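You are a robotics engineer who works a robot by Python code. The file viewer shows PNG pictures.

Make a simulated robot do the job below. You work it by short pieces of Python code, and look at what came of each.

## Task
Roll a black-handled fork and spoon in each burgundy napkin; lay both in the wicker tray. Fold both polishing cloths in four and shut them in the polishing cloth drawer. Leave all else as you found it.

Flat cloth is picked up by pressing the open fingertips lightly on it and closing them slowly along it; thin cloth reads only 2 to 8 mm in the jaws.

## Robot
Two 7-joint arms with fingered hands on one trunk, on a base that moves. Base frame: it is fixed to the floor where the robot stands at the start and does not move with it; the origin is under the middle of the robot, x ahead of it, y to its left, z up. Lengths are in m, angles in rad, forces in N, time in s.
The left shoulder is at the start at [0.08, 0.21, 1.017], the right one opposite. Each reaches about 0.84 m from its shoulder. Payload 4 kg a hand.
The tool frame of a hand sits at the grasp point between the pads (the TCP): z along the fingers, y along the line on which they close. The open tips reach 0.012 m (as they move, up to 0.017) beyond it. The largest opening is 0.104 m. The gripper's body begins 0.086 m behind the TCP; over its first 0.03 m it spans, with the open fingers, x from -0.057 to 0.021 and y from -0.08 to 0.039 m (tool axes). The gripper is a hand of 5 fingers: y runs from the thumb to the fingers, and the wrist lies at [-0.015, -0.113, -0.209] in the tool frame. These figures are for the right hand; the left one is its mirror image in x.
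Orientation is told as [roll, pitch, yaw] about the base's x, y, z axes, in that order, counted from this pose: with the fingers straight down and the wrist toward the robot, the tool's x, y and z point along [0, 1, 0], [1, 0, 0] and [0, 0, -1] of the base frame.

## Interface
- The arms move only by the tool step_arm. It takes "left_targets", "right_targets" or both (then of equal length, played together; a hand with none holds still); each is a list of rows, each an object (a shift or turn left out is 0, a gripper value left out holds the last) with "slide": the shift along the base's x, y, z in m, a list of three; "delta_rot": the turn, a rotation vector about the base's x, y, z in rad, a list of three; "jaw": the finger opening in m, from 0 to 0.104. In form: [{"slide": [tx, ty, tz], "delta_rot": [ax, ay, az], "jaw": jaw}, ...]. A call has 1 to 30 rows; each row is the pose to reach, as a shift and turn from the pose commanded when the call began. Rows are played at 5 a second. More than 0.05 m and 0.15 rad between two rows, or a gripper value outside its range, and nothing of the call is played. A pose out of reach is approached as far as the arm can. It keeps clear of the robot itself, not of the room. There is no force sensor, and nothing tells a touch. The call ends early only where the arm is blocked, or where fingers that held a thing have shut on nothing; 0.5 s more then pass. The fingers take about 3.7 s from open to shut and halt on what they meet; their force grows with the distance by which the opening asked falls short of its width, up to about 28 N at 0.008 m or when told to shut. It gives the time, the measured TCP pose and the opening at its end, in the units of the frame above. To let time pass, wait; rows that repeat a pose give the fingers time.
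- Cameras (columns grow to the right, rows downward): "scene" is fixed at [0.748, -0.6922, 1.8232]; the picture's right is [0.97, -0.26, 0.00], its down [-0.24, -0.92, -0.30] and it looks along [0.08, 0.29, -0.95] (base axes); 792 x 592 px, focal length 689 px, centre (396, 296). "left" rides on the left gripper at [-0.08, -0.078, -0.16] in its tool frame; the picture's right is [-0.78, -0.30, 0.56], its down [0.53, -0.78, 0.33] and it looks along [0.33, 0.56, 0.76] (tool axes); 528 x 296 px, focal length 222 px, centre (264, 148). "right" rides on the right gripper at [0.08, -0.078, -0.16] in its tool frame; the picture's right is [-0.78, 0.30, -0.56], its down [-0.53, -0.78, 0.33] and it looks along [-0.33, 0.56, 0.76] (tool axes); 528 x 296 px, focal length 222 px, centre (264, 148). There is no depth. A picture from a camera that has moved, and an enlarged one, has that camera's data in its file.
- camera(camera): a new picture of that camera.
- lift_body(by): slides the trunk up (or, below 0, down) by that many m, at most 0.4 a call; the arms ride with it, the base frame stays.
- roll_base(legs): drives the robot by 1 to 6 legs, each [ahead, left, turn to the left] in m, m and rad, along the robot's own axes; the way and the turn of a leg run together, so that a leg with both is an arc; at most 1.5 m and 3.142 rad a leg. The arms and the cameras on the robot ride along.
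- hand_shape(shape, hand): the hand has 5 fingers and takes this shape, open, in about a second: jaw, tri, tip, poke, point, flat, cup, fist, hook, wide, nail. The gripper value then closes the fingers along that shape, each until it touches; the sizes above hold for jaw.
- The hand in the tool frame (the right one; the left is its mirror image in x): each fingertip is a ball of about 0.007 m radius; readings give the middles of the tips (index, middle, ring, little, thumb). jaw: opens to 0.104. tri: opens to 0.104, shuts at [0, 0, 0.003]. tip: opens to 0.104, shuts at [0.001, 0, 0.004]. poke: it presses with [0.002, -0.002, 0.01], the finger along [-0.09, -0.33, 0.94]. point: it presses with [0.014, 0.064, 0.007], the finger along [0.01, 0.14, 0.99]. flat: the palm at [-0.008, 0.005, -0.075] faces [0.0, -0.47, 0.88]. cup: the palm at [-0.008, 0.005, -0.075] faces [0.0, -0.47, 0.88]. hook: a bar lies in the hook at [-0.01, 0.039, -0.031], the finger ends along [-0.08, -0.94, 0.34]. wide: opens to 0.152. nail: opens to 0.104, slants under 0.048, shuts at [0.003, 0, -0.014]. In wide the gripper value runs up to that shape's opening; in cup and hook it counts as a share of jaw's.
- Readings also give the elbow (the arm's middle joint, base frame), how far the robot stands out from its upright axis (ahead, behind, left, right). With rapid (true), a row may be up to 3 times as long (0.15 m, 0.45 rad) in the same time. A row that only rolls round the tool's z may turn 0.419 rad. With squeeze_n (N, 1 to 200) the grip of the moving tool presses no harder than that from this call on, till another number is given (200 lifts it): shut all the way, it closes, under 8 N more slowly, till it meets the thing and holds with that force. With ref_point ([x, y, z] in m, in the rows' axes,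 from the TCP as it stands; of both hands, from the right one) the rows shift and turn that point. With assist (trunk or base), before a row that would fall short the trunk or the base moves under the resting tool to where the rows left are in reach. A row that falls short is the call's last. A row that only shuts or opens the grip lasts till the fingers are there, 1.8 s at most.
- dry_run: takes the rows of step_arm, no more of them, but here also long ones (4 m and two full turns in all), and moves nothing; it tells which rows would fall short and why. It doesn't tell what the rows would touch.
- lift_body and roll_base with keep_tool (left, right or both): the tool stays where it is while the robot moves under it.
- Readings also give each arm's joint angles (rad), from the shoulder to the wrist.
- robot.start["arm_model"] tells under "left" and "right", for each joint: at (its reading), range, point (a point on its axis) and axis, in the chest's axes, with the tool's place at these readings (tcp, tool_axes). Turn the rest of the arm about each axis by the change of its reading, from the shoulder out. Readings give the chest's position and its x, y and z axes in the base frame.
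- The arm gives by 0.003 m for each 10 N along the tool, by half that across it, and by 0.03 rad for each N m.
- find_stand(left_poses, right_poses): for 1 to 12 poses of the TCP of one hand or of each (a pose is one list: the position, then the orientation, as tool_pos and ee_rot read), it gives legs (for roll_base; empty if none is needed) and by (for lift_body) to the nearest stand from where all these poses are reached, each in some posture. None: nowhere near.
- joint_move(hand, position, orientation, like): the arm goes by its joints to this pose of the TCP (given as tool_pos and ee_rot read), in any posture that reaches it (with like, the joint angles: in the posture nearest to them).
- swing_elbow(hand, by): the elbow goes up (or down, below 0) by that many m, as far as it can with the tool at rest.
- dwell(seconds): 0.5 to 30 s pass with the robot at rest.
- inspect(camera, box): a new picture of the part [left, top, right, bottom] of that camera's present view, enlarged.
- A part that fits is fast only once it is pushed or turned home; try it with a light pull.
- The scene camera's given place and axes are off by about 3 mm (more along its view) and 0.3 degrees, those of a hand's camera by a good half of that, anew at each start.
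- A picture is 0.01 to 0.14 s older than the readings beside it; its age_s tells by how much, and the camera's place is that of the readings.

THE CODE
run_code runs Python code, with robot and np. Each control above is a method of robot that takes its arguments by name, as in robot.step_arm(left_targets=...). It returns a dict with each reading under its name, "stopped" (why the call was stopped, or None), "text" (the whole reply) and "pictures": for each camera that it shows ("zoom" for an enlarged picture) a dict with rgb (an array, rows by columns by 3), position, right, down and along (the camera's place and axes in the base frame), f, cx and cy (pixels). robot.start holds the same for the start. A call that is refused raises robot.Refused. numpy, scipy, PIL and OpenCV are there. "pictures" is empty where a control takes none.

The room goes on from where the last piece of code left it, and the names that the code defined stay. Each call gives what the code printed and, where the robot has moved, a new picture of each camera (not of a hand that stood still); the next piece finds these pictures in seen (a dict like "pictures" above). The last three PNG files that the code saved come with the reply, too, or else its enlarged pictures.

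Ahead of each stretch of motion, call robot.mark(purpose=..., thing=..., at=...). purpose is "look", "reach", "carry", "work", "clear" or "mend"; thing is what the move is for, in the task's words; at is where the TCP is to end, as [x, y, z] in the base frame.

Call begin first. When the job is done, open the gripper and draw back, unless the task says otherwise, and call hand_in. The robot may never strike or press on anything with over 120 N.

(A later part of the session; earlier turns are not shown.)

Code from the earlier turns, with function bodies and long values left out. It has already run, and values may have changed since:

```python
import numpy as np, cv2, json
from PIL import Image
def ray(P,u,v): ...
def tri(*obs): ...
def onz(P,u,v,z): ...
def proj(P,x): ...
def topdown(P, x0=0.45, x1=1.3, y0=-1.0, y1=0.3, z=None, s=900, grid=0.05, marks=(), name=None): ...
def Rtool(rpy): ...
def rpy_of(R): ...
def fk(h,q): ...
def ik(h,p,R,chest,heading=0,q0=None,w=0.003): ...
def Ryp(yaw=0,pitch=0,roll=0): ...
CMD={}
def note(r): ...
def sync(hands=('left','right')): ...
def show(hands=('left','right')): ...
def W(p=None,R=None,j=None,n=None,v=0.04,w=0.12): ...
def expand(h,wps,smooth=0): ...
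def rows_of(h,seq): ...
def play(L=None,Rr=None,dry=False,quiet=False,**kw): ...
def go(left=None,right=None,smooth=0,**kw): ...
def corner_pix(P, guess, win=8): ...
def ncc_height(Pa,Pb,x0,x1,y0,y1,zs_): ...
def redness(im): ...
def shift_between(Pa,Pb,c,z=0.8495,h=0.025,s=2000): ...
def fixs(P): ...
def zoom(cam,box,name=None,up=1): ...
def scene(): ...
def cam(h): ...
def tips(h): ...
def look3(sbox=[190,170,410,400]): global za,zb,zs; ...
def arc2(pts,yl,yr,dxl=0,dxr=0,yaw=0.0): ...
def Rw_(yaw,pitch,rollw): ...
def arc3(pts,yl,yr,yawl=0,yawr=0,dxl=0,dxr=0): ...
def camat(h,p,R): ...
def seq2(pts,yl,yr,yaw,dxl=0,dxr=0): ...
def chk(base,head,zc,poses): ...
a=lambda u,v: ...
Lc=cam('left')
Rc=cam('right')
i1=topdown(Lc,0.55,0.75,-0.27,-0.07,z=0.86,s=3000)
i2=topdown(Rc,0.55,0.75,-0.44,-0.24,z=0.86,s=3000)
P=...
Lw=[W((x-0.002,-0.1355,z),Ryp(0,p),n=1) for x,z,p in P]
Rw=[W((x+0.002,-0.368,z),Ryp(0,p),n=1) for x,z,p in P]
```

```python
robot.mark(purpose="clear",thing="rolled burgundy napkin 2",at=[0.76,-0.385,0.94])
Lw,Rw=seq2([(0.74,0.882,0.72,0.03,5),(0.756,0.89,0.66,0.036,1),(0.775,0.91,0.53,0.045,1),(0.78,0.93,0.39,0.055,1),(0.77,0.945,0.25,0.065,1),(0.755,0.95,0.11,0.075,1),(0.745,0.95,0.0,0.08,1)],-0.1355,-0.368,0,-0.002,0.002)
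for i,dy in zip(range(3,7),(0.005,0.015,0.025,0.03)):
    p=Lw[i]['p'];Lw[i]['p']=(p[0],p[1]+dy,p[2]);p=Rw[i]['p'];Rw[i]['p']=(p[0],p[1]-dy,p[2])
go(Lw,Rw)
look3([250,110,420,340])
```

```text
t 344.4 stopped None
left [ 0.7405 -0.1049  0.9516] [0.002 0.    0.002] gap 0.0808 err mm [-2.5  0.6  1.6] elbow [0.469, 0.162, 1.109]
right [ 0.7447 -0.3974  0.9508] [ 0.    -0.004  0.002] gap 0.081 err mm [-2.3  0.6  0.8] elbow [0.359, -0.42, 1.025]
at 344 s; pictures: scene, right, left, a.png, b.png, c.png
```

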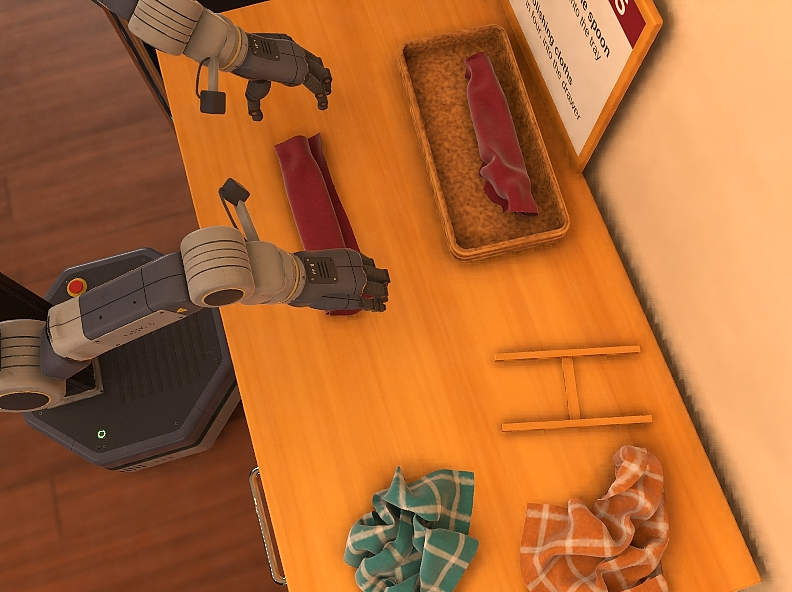

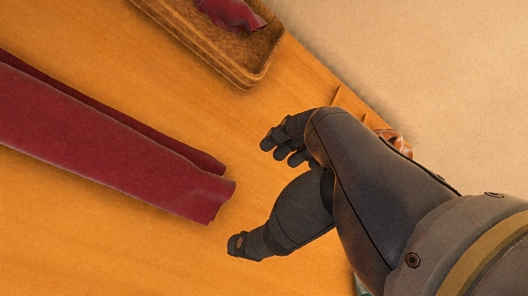

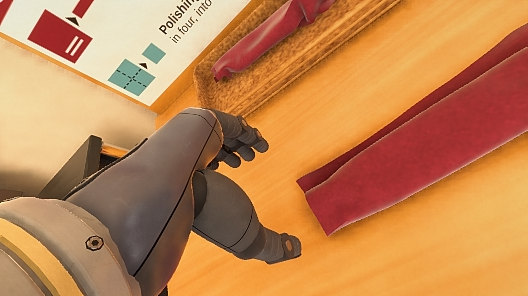

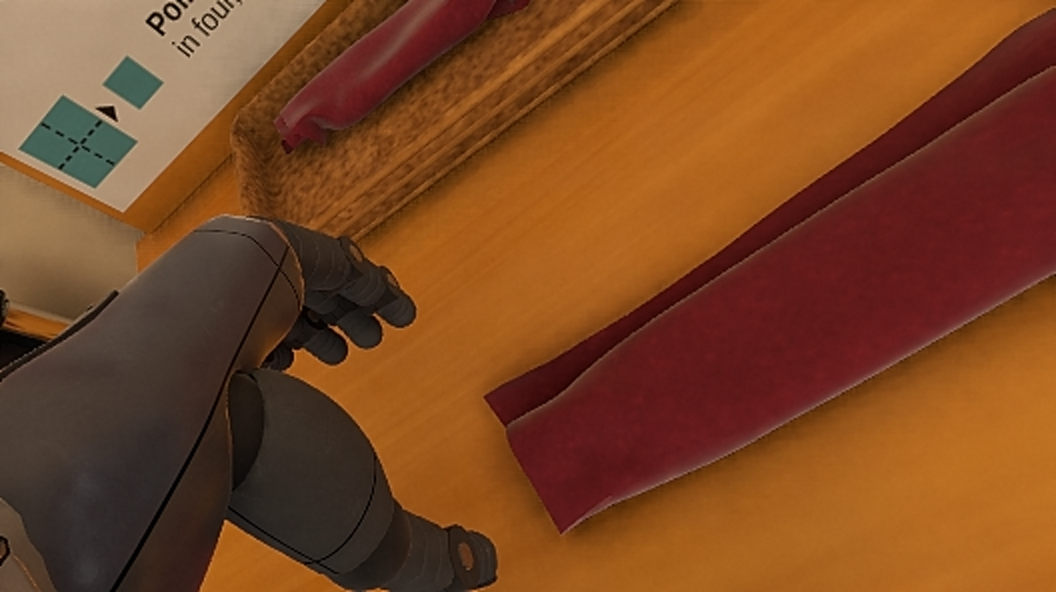

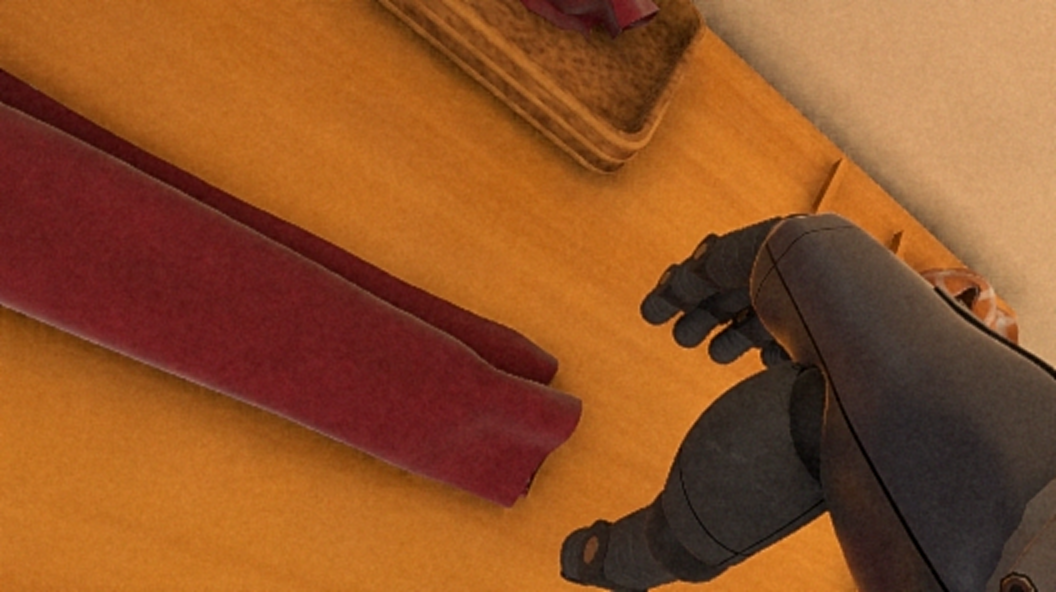

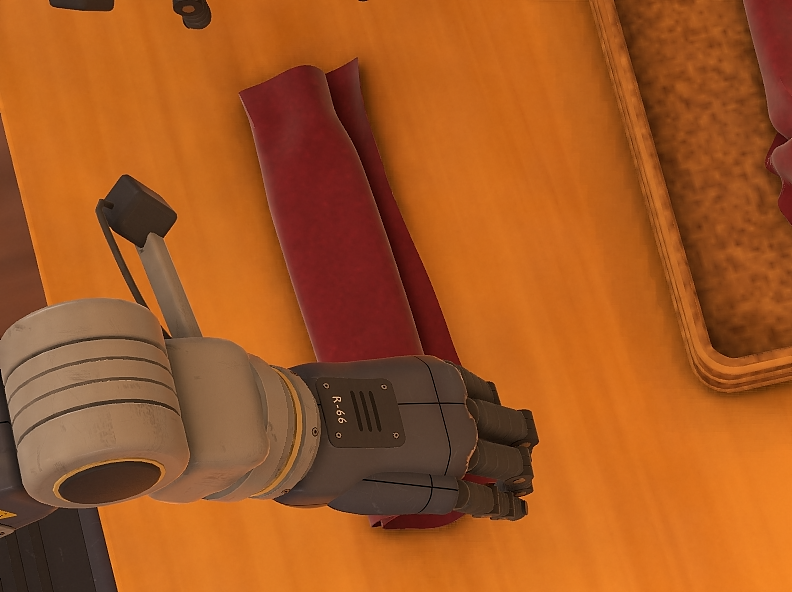

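```python
robot.mark(purpose="reach",thing="rolled burgundy napkin 2",at=[0.743,-0.368,0.862])
r=note(robot.roll_base(legs=[[0.135,-0.03,0]],keep_tool='both'));sync();print(r['robot x, y, heading'])
CMD['left']['j']=0.08;CMD['right']['j']=0.08
Lc=cam('left');Rc=cam('right');S=scene()
i1=topdown(Lc,0.66,0.83,-0.43,-0.07,z=0.862,s=2400);i2=topdown(Rc,0.66,0.83,-0.43,-0.07,z=0.862,s=2400)
Image.fromarray(np.vstack([i1,i2])).save('t.png')
zs=zoom('scene',[390,20,600,280],None);topdown(zs,0.9,1.13,-0.4,0.03,z=0.868,s=2200,name='u.png');
chk((0.36,-0.197),0.037,1.317,{'left':[((0.738,-0.135,0.862),Ryp(0,0)),((1.0,-0.07,0.95),Ryp(0,0.2)),((0.98,-0.07,0.875),Ryp(0,0.4))],'right':[((0.745,-0.368,0.862),Ryp(0,0)),((1.0,-0.3,0.95),Ryp(0,0.2)),((0.98,-0.3,0.875),Ryp(0,0.4))]})
```

```text
[0.3509, -0.1975, 0.037]
left [ 0.738 -0.135  0.862] err 0.0000 margin 0.49 [ 0.91  0.54 -2.08  1.81 -0.14 -1.3   1.27] elbow [0.52 0.16 1.06]
left [ 1.   -0.07  0.95] err 0.0002 margin 0.87 [ 0.28  1.14 -1.31  0.93  0.81 -1.14  0.63] elbow [0.69 0.12 1.19]
left [ 0.98  -0.07   0.875] err 0.0001 margin 0.53 [ 0.11  1.09 -1.25  0.57  0.94 -1.11  0.44] elbow [0.69 0.08 1.17]
right [ 0.745 -0.368  0.862] err 0.0000 margin 0.63 [ 0.55 -0.39 -0.43  1.94 -0.07 -0.95 -0.14] elbow [ 0.33 -0.35  1.05]
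right [ 1.   -0.3   0.95] err 0.0001 margin 0.66 [ 0.01  0.81 -0.31  1.    0.1  -1.35  0.29] elbow [ 0.65 -0.4   1.1 ]
right [ 0.98  -0.3    0.875] err 0.0000 margin 0.64 [-0.03  0.86 -0.29  0.67  0.16 -1.28  0.26] elbow [ 0.67 -0.39  1.11]
at 348 s; pictures: scene, t.png, u.png
```

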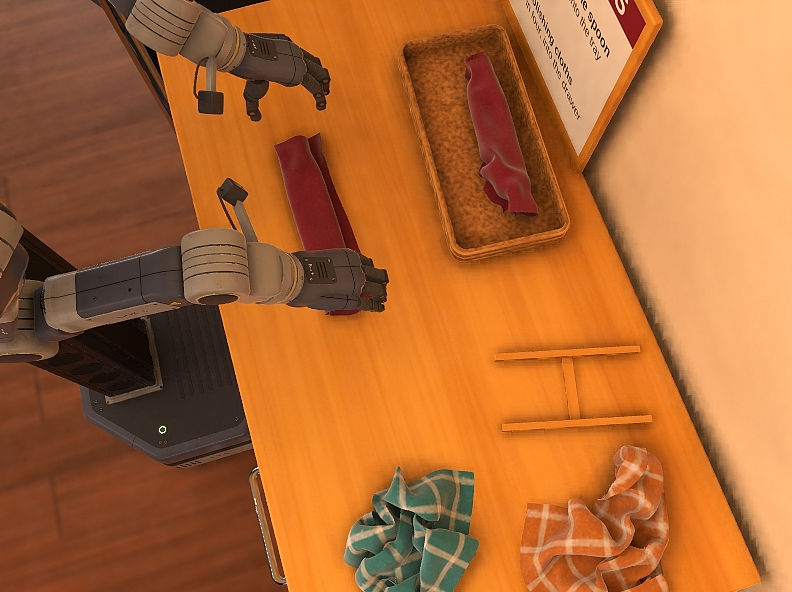

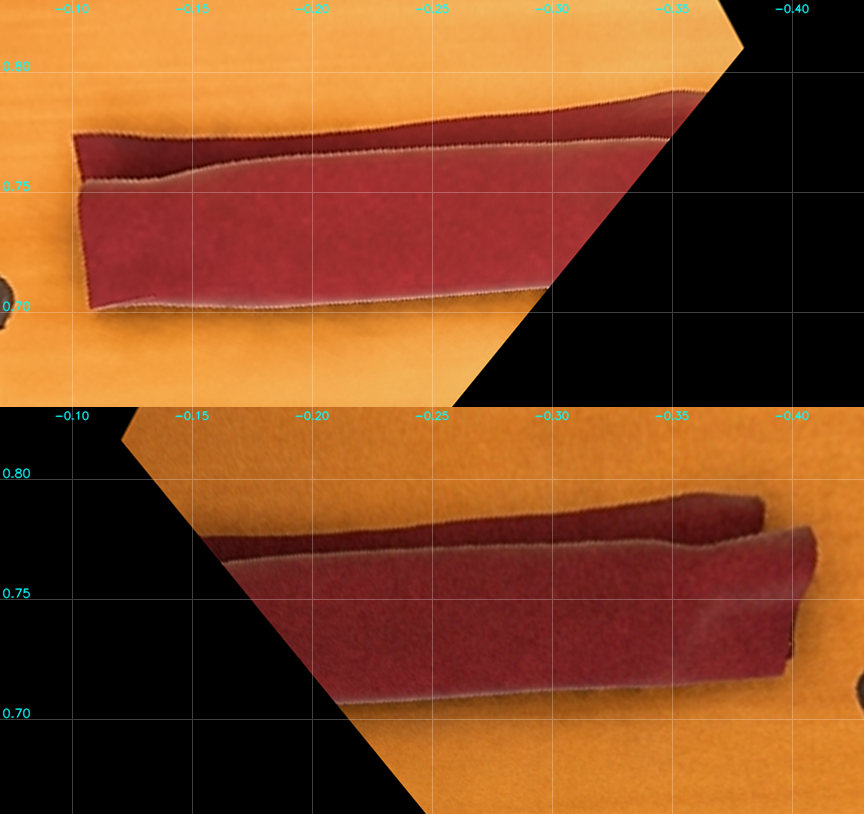

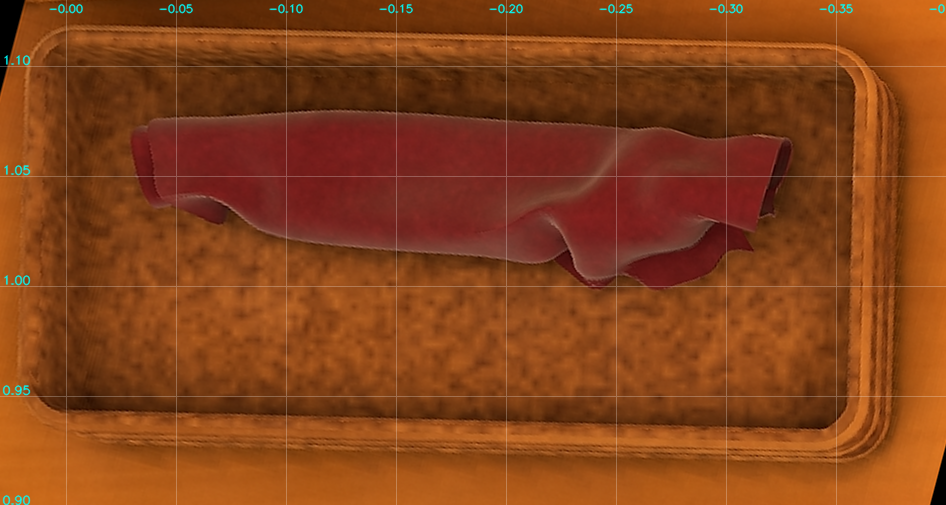

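```python
Lw=[W((0.7385,-0.133,0.90),Ryp(0.03,-0.01),0.08,n=2),W((0.7385,-0.1345,0.875),n=1),W((0.7385,-0.1345,0.861),n=2),W((0.731,-0.1345,0.861),j=0.0,n=16),W(n=2)]
Rw=[W((0.7535,-0.37,0.90),Ryp(0.03,-0.01),0.087,n=2),W((0.7545,-0.367,0.875),n=1),W((0.7545,-0.367,0.861),n=2),W((0.744,-0.367,0.861),j=0.0,n=16),W(n=2)]
go(Lw,Rw,squeeze_n=14)
look3([250,110,420,340])
```

```text
STOPPED time: 352.0
left_tool_pos: [0.7379, -0.1347, 0.8617]
left_ee_rot: [-0.003, -0.009, 0.03]
left_finger_gap: 0.0653
left_shape: jaw
left_fingertips: [[-0.0055, 0.0388, 0.0042], [0.0101, 0.0392, 0.0044], [0.0273, 0.0398, 0.0001], [0.0425, 0.0416, -0.0119], [-0.0003, -0.0416, 0.0033]]
left_joint angles: [0.911, 0.522, -2.042, 1.789, -0.159, -1.302, 1.267]
left_elbow: [0.503, 0.154, 1.062]
right_tool_pos: [0.7525, -0.3666, 0.8617]
right_ee_rot: [0.003, -0.005, 0.033]
right_finger_gap: 0.0574
right_shape: jaw
right_fingertips: [[0.0062, 0.0368, 0.0039], [-0.0114, 0.0354, 0.004], [-0.0268, 0.0319, 0.0015], [-0.0426, 0.0326, -0.0117], [-0.0005, -0.0355, 0.0029]]
right_joint angles: [0.532, -0.314, -0.44, 1.901, -0.044, -0.967, -0.138]
right_elbow: [0.34, -0.36, 1.038]
left joints allow a turn about the tool's z of: [1.396, -1.222]
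right joints allow a turn about the tool's z of: [1.571, -4.014]
trunk travel left (down, up): [-0.693, 0.147]
robot x, y, heading: [0.3509, -0.1975, 0.037]
stands out: [0.46, 0.27, 0.42, 0.3]
chest position: [0.3545, -0.197, 1.3176]
chest axes: [[0.9994, 0.035, -0.0013], [-0.035, 0.9994, -0.0002], [0.0013, 0.0003, 1.0]]
stopped in row 8 (left hand): the held thing left the tool; the commanded pose is now the measured one
at 352 s; pictures: scene, right, left, a.png, b.png, c.png
```

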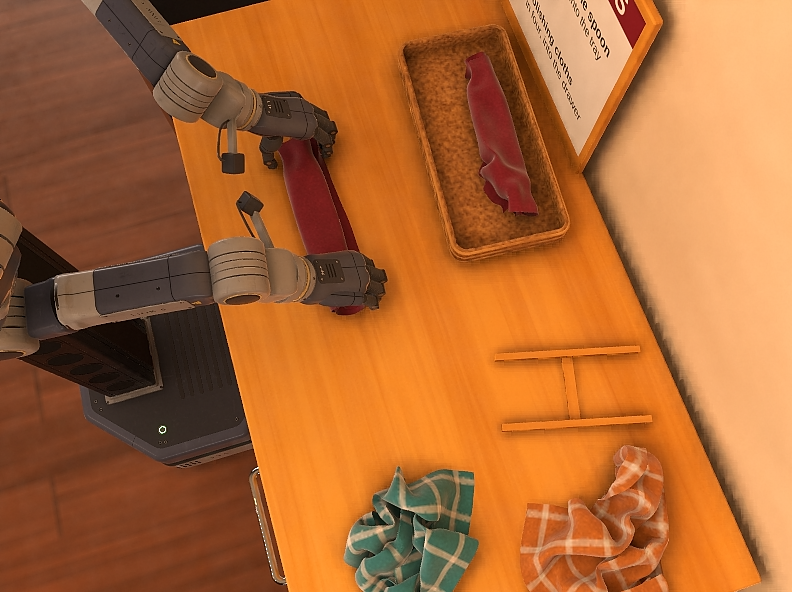

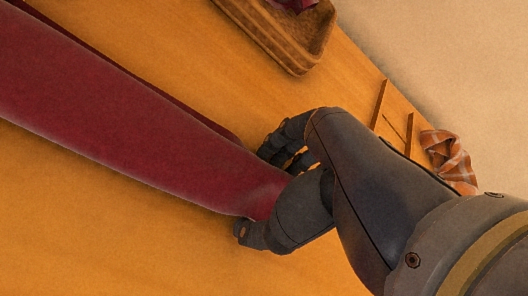

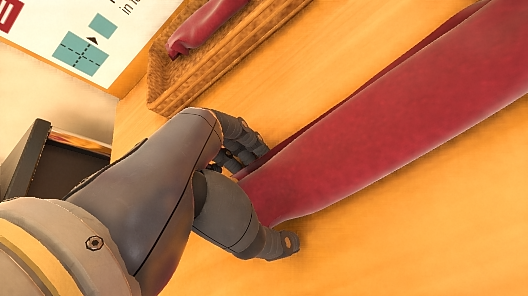

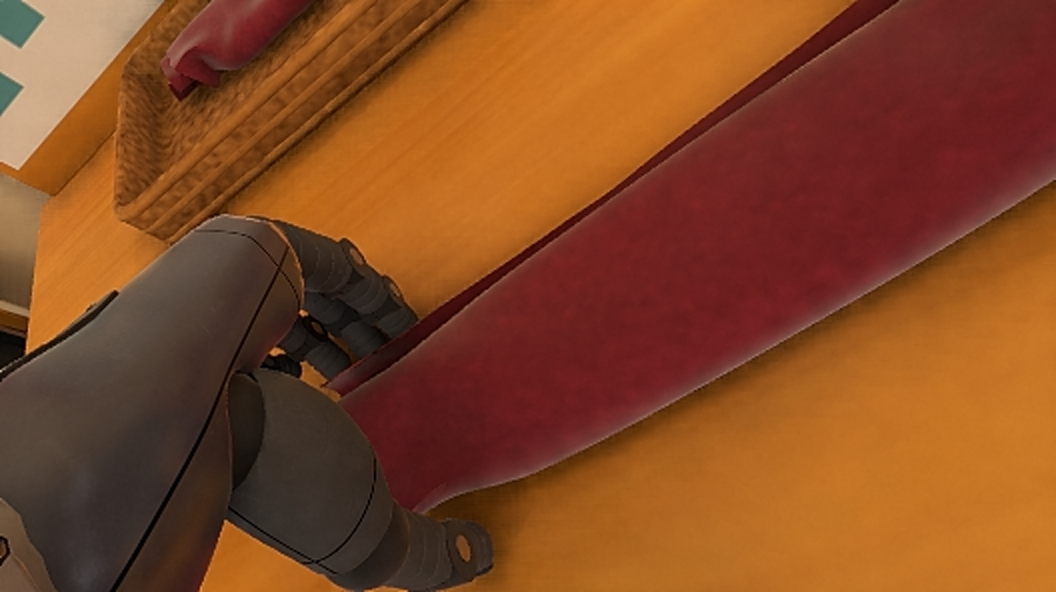

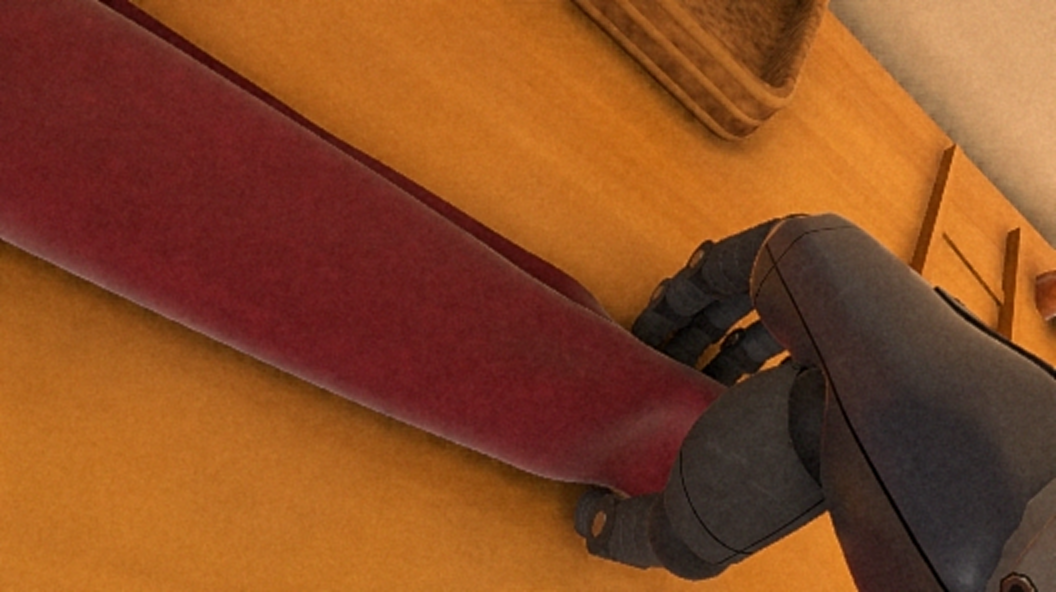

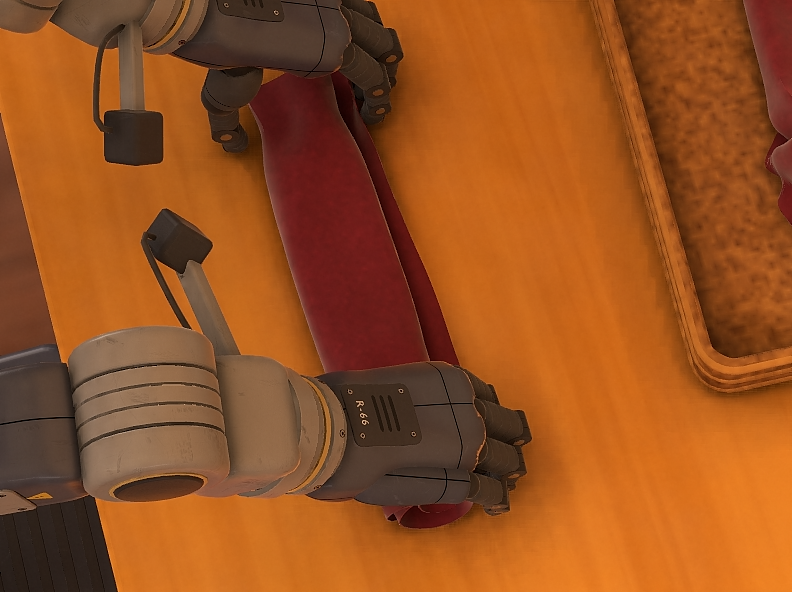

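```python
CMD['left']['j']=0.064;CMD['right']['j']=0.057
Lw=[W((0.731,-0.1345,0.861),Ryp(0.03,-0.01),j=0.0,n=12),W(n=2)]
Rw=[W((0.744,-0.367,0.861),Ryp(0.03,-0.01),j=0.0,n=12),W(n=2)]
go(Lw,Rw,squeeze_n=14)
look3([250,110,420,340])
```

```text
t 362.7 stopped None
left [ 0.7305 -0.1351  0.8621] [-0.003 -0.012  0.03 ] gap 0.011 err mm [-0.5 -0.6  1.1] elbow [0.501, 0.156, 1.063]
right [ 0.7452 -0.3672  0.864 ] [ 0.003 -0.016  0.033] gap 0.0122 err mm [ 1.2 -0.2  3. ] elbow [0.331, -0.355, 1.042]
at 363 s; pictures: scene, right, left, a.png, b.png, c.png
```

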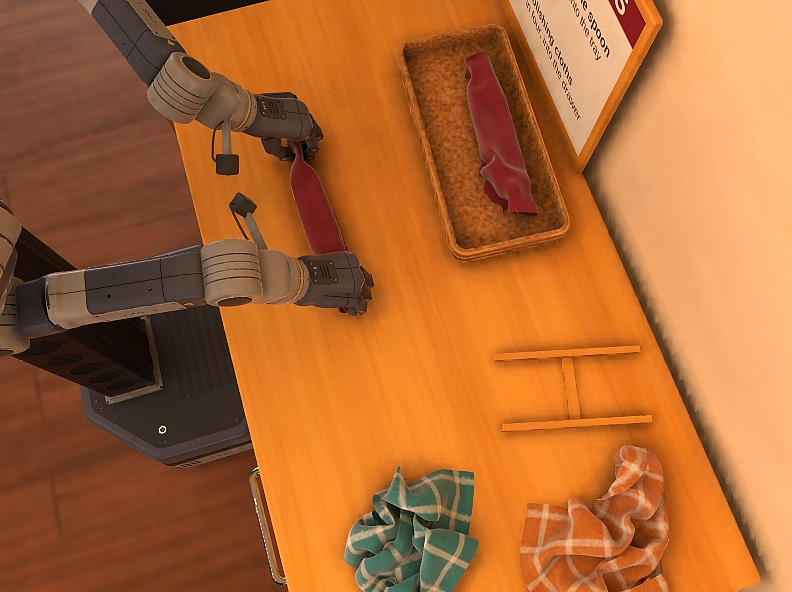

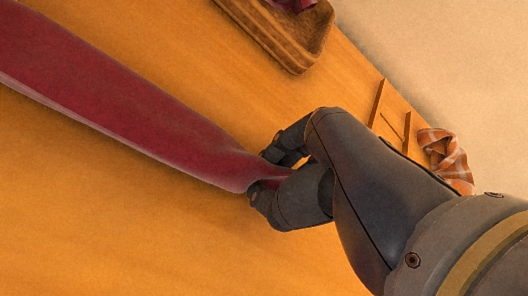

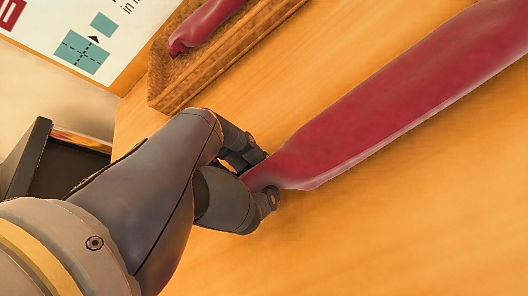

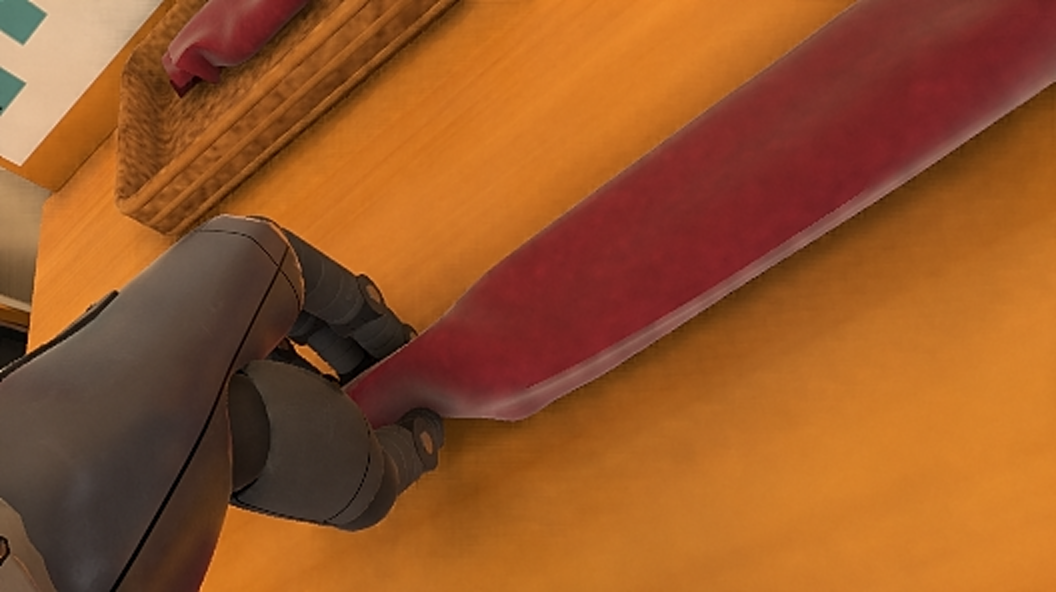

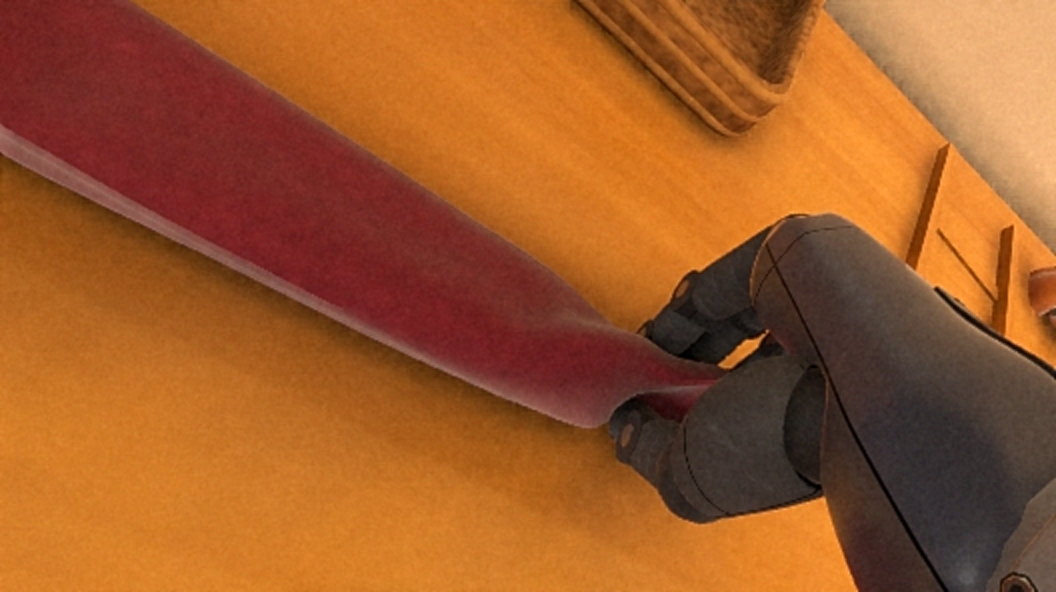

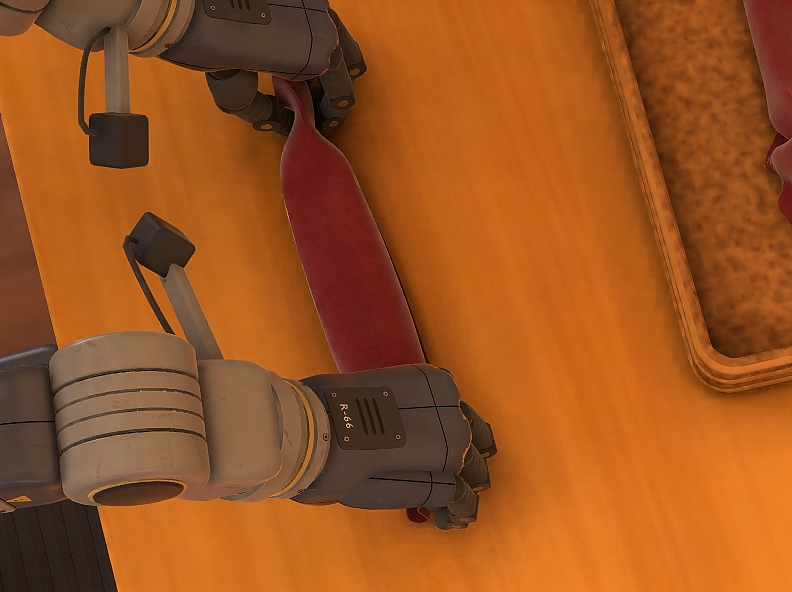

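```python
robot.mark(purpose="carry",thing="rolled burgundy napkin 2 to the wicker tray",at=[0.978,-0.3,0.874])
P=[(0.748,0.0,0.878,0),(0.773,0.05,0.905,0.0),(0.808,0.17,0.931,0.02),(0.848,0.35,0.947,0.04),(0.89,0.55,0.953,0.07),(0.932,0.75,0.953,0.1),(0.973,0.9,0.951,0.13),(1.005,1,0.942,0.16),(1.012,1,0.922,0.19),(0.999,1,0.90,0.22),(0.987,1,0.884,0.25),(0.981,1,0.874,0.27)]
Lw=[W((x-0.007+0.01*s,-0.1345+0.066*s,z),Ryp(0.03-0.06*s,p),n=1) for x,s,z,p in P]
Rw=[W((x+0.007-0.01*s,-0.367+0.066*s,z),Ryp(0.03-0.06*s,p),n=1) for x,s,z,p in P]
go(Lw,Rw,dry=True)
go(Lw,Rw)
look3([370,20,600,280])
```

```text
every row is in reach
left fingertips at the last pose, as now bent (base frame): [[0.996, -0.075, 0.866], [0.997, -0.058, 0.867], [0.994, -0.041, 0.87], [0.999, -0.027, 0.882], [0.981, -0.069, 0.874]]
right fingertips at the last pose, as now bent (base frame): [[0.991, -0.296, 0.867], [0.991, -0.313, 0.867], [0.988, -0.329, 0.87], [0.992, -0.345, 0.882], [0.976, -0.3, 0.874]]
t 366.2 stopped None
left [ 0.985  -0.0688  0.8736] [ 0.004  0.269 -0.033] gap 0.0081 err mm [ 1.  -0.3 -0.4] elbow [0.665, 0.086, 1.15]
right [ 0.9792 -0.3007  0.8761] [ 0.007  0.264 -0.033] gap 0.0113 err mm [1.2 0.3 2.1] elbow [0.641, -0.426, 1.094]
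at 366 s; pictures: scene, right, left, a.png, b.png, c.png
```

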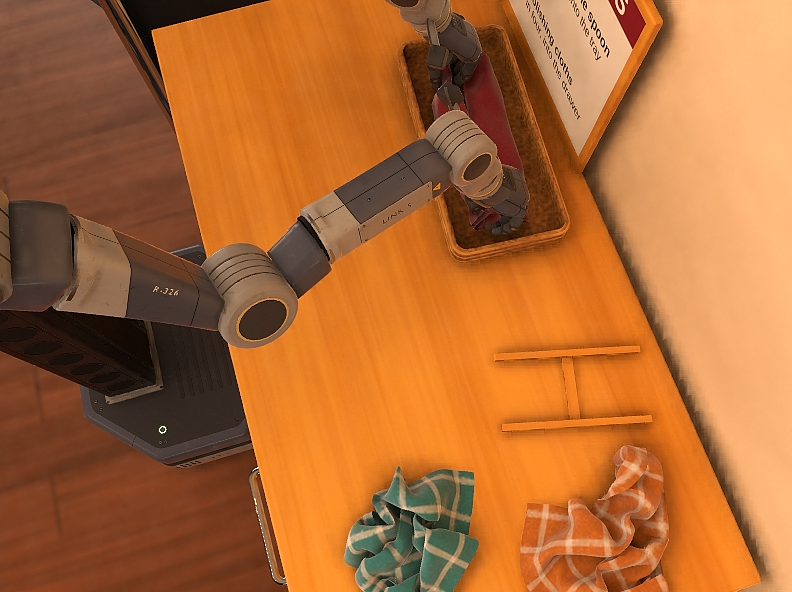

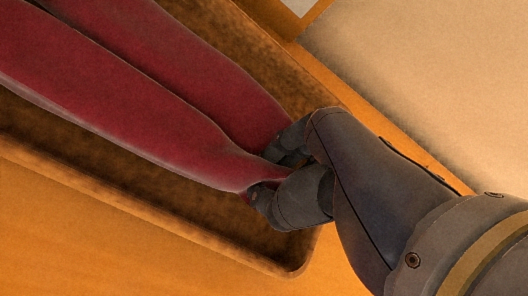

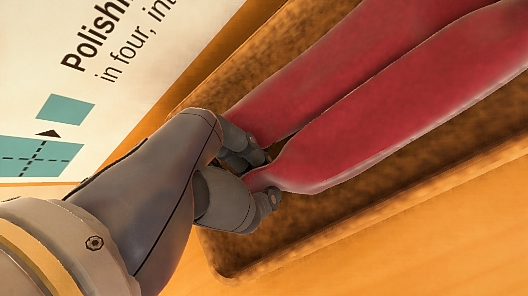

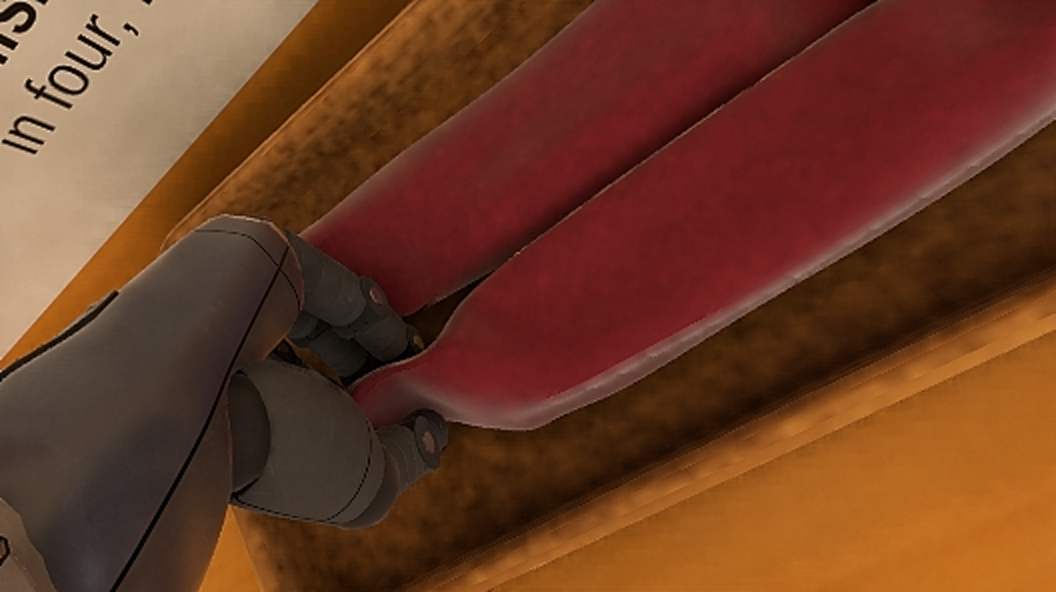

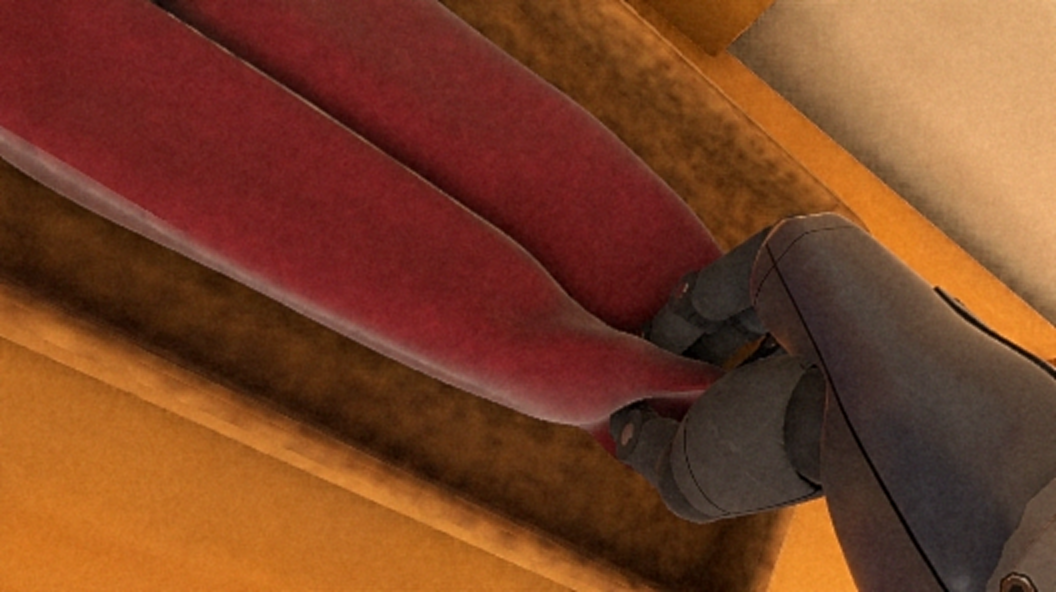

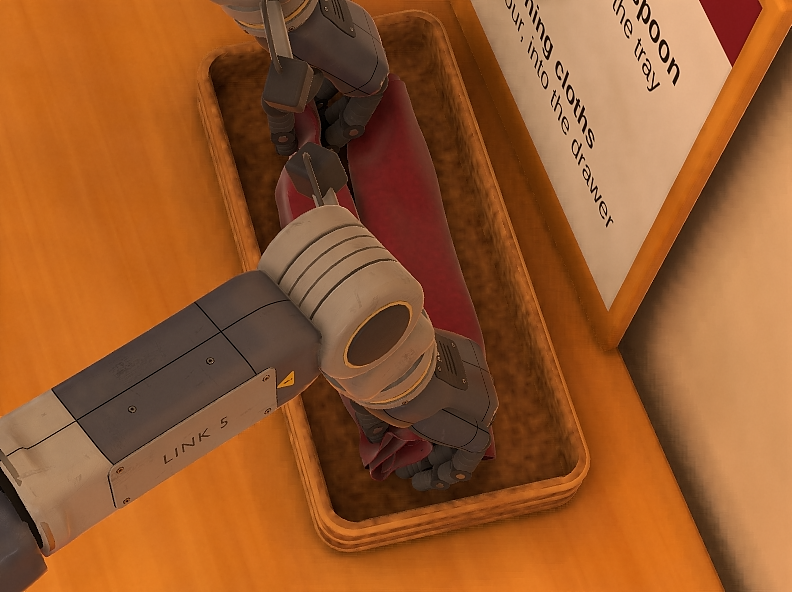

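```python
robot.mark(purpose="clear",thing="rolled burgundy napkin 2",at=[0.88,-0.42,1.0])
Lw=[W((0.982,-0.0685,0.878),Ryp(-0.03,0.24),0.036,n=5),W((0.986,-0.0675,0.895),Ryp(-0.03,0.2),0.04,n=2),W((0.988,-0.066,0.925),Ryp(-0.03,0.14),0.04,n=1),W((0.975,-0.06,0.96),Ryp(-0.02,0.08),0.04,n=1),W((0.94,-0.055,0.985),Ryp(0,0.03),0.04,n=1),W((0.90,-0.06,0.995),Ryp(0,0),0.04,n=1),W((0.87,-0.07,1.0),Ryp(0,0),0.04,n=1)]
Rw=[W((0.976,-0.301,0.879),Ryp(-0.03,0.24),0.038,n=5),W((0.98,-0.302,0.896),Ryp(-0.03,0.2),0.04,n=2),W((0.982,-0.304,0.926),Ryp(-0.03,0.14),0.04,n=1),W((0.97,-0.315,0.96),Ryp(-0.02,0.08),0.04,n=1),W((0.943,-0.34,0.985),Ryp(0,0.03),0.04,n=1),W((0.912,-0.372,0.995),Ryp(0,0),0.04,n=1),W((0.885,-0.405,1.0),Ryp(0,0),0.04,n=1)]
go(Lw,Rw)
zs=zoom('scene',[390,20,600,280],'c.png');topdown(zs,0.9,1.13,-0.4,0.03,z=0.868,s=2200,name='u.png');
z2=zoom('scene',[450,170,560,255],'b.png')
```

```text
t 369.8 stopped None
left [ 0.8703 -0.071   0.9995] [0.002 0.002 0.   ] gap 0.0401 err mm [ 0.3 -1.  -0.5] elbow [0.582, 0.17, 1.113]
right [ 0.8857 -0.4062  0.9994] [0.    0.002 0.   ] gap 0.0383 err mm [ 0.7 -1.2 -0.6] elbow [0.527, -0.462, 1.036]
at 370 s; pictures: scene, right, left, c.png, u.png, b.png
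```

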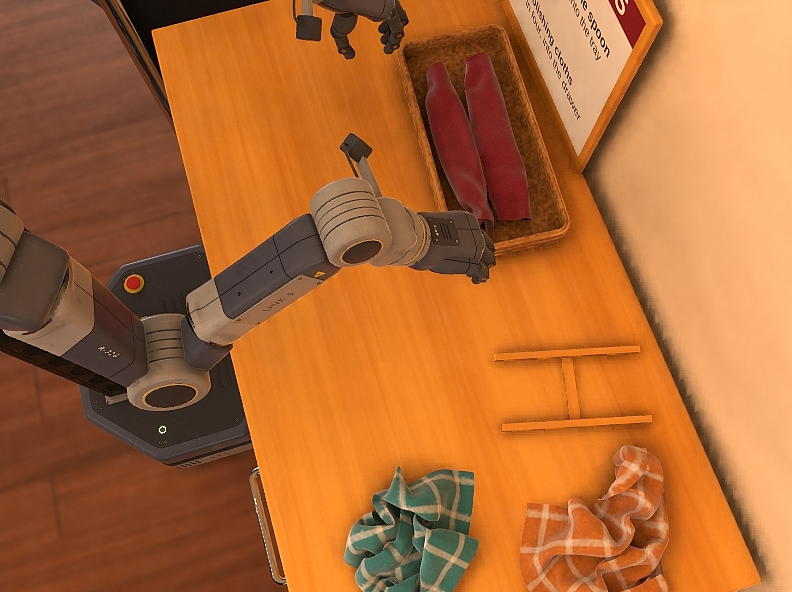

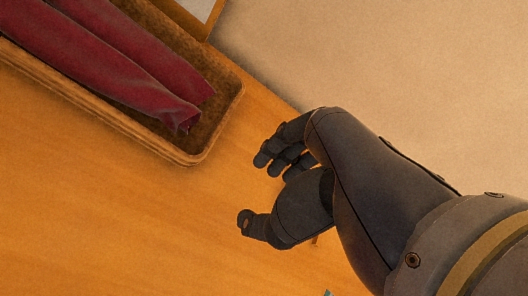

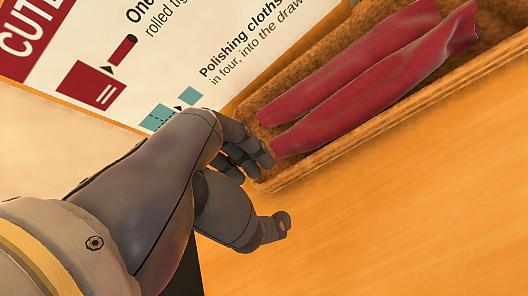

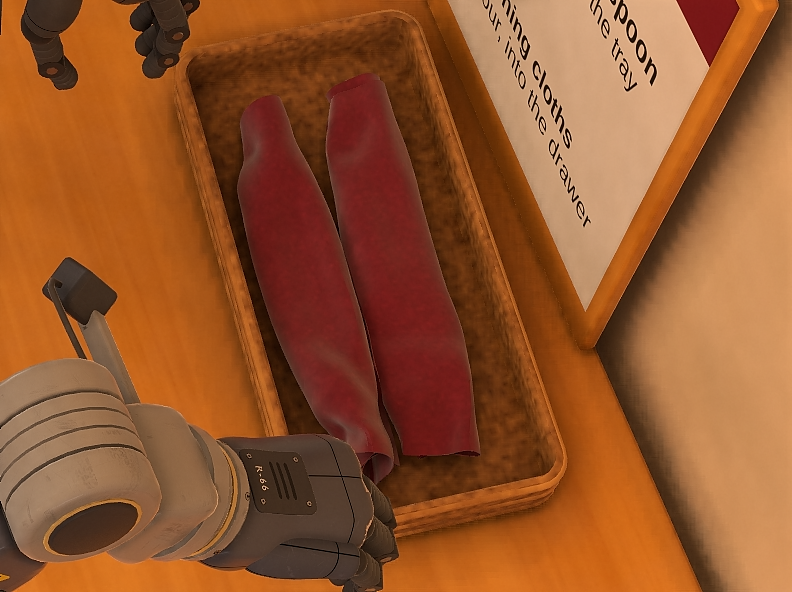

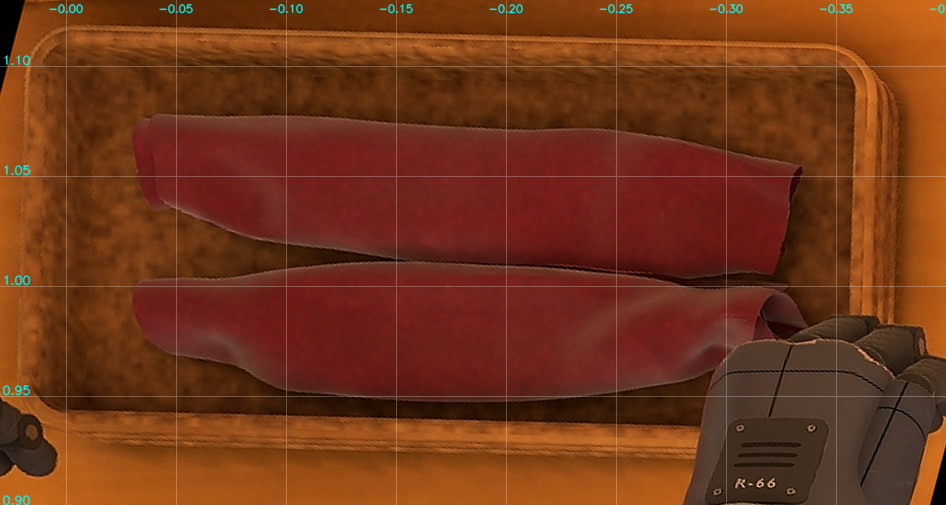

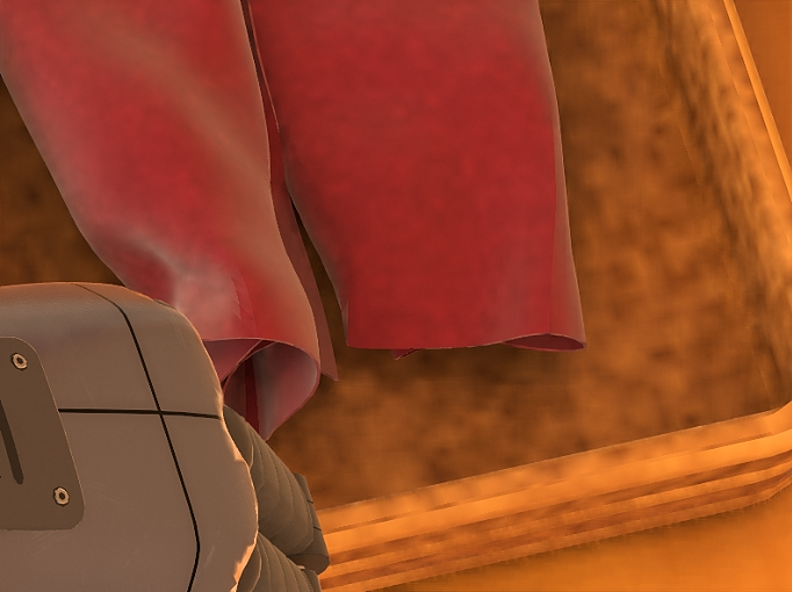

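```python
zg=zoom('scene',[330,455,500,592],'a.png')
zo=zoom('scene',[505,435,700,592],'b.png')
topdown(scene(),0.5,1.22,-0.95,-0.45,z=0.855,s=1500,name='u.png');
```

```text
at 370 s; pictures: a.png, b.png, u.png
```

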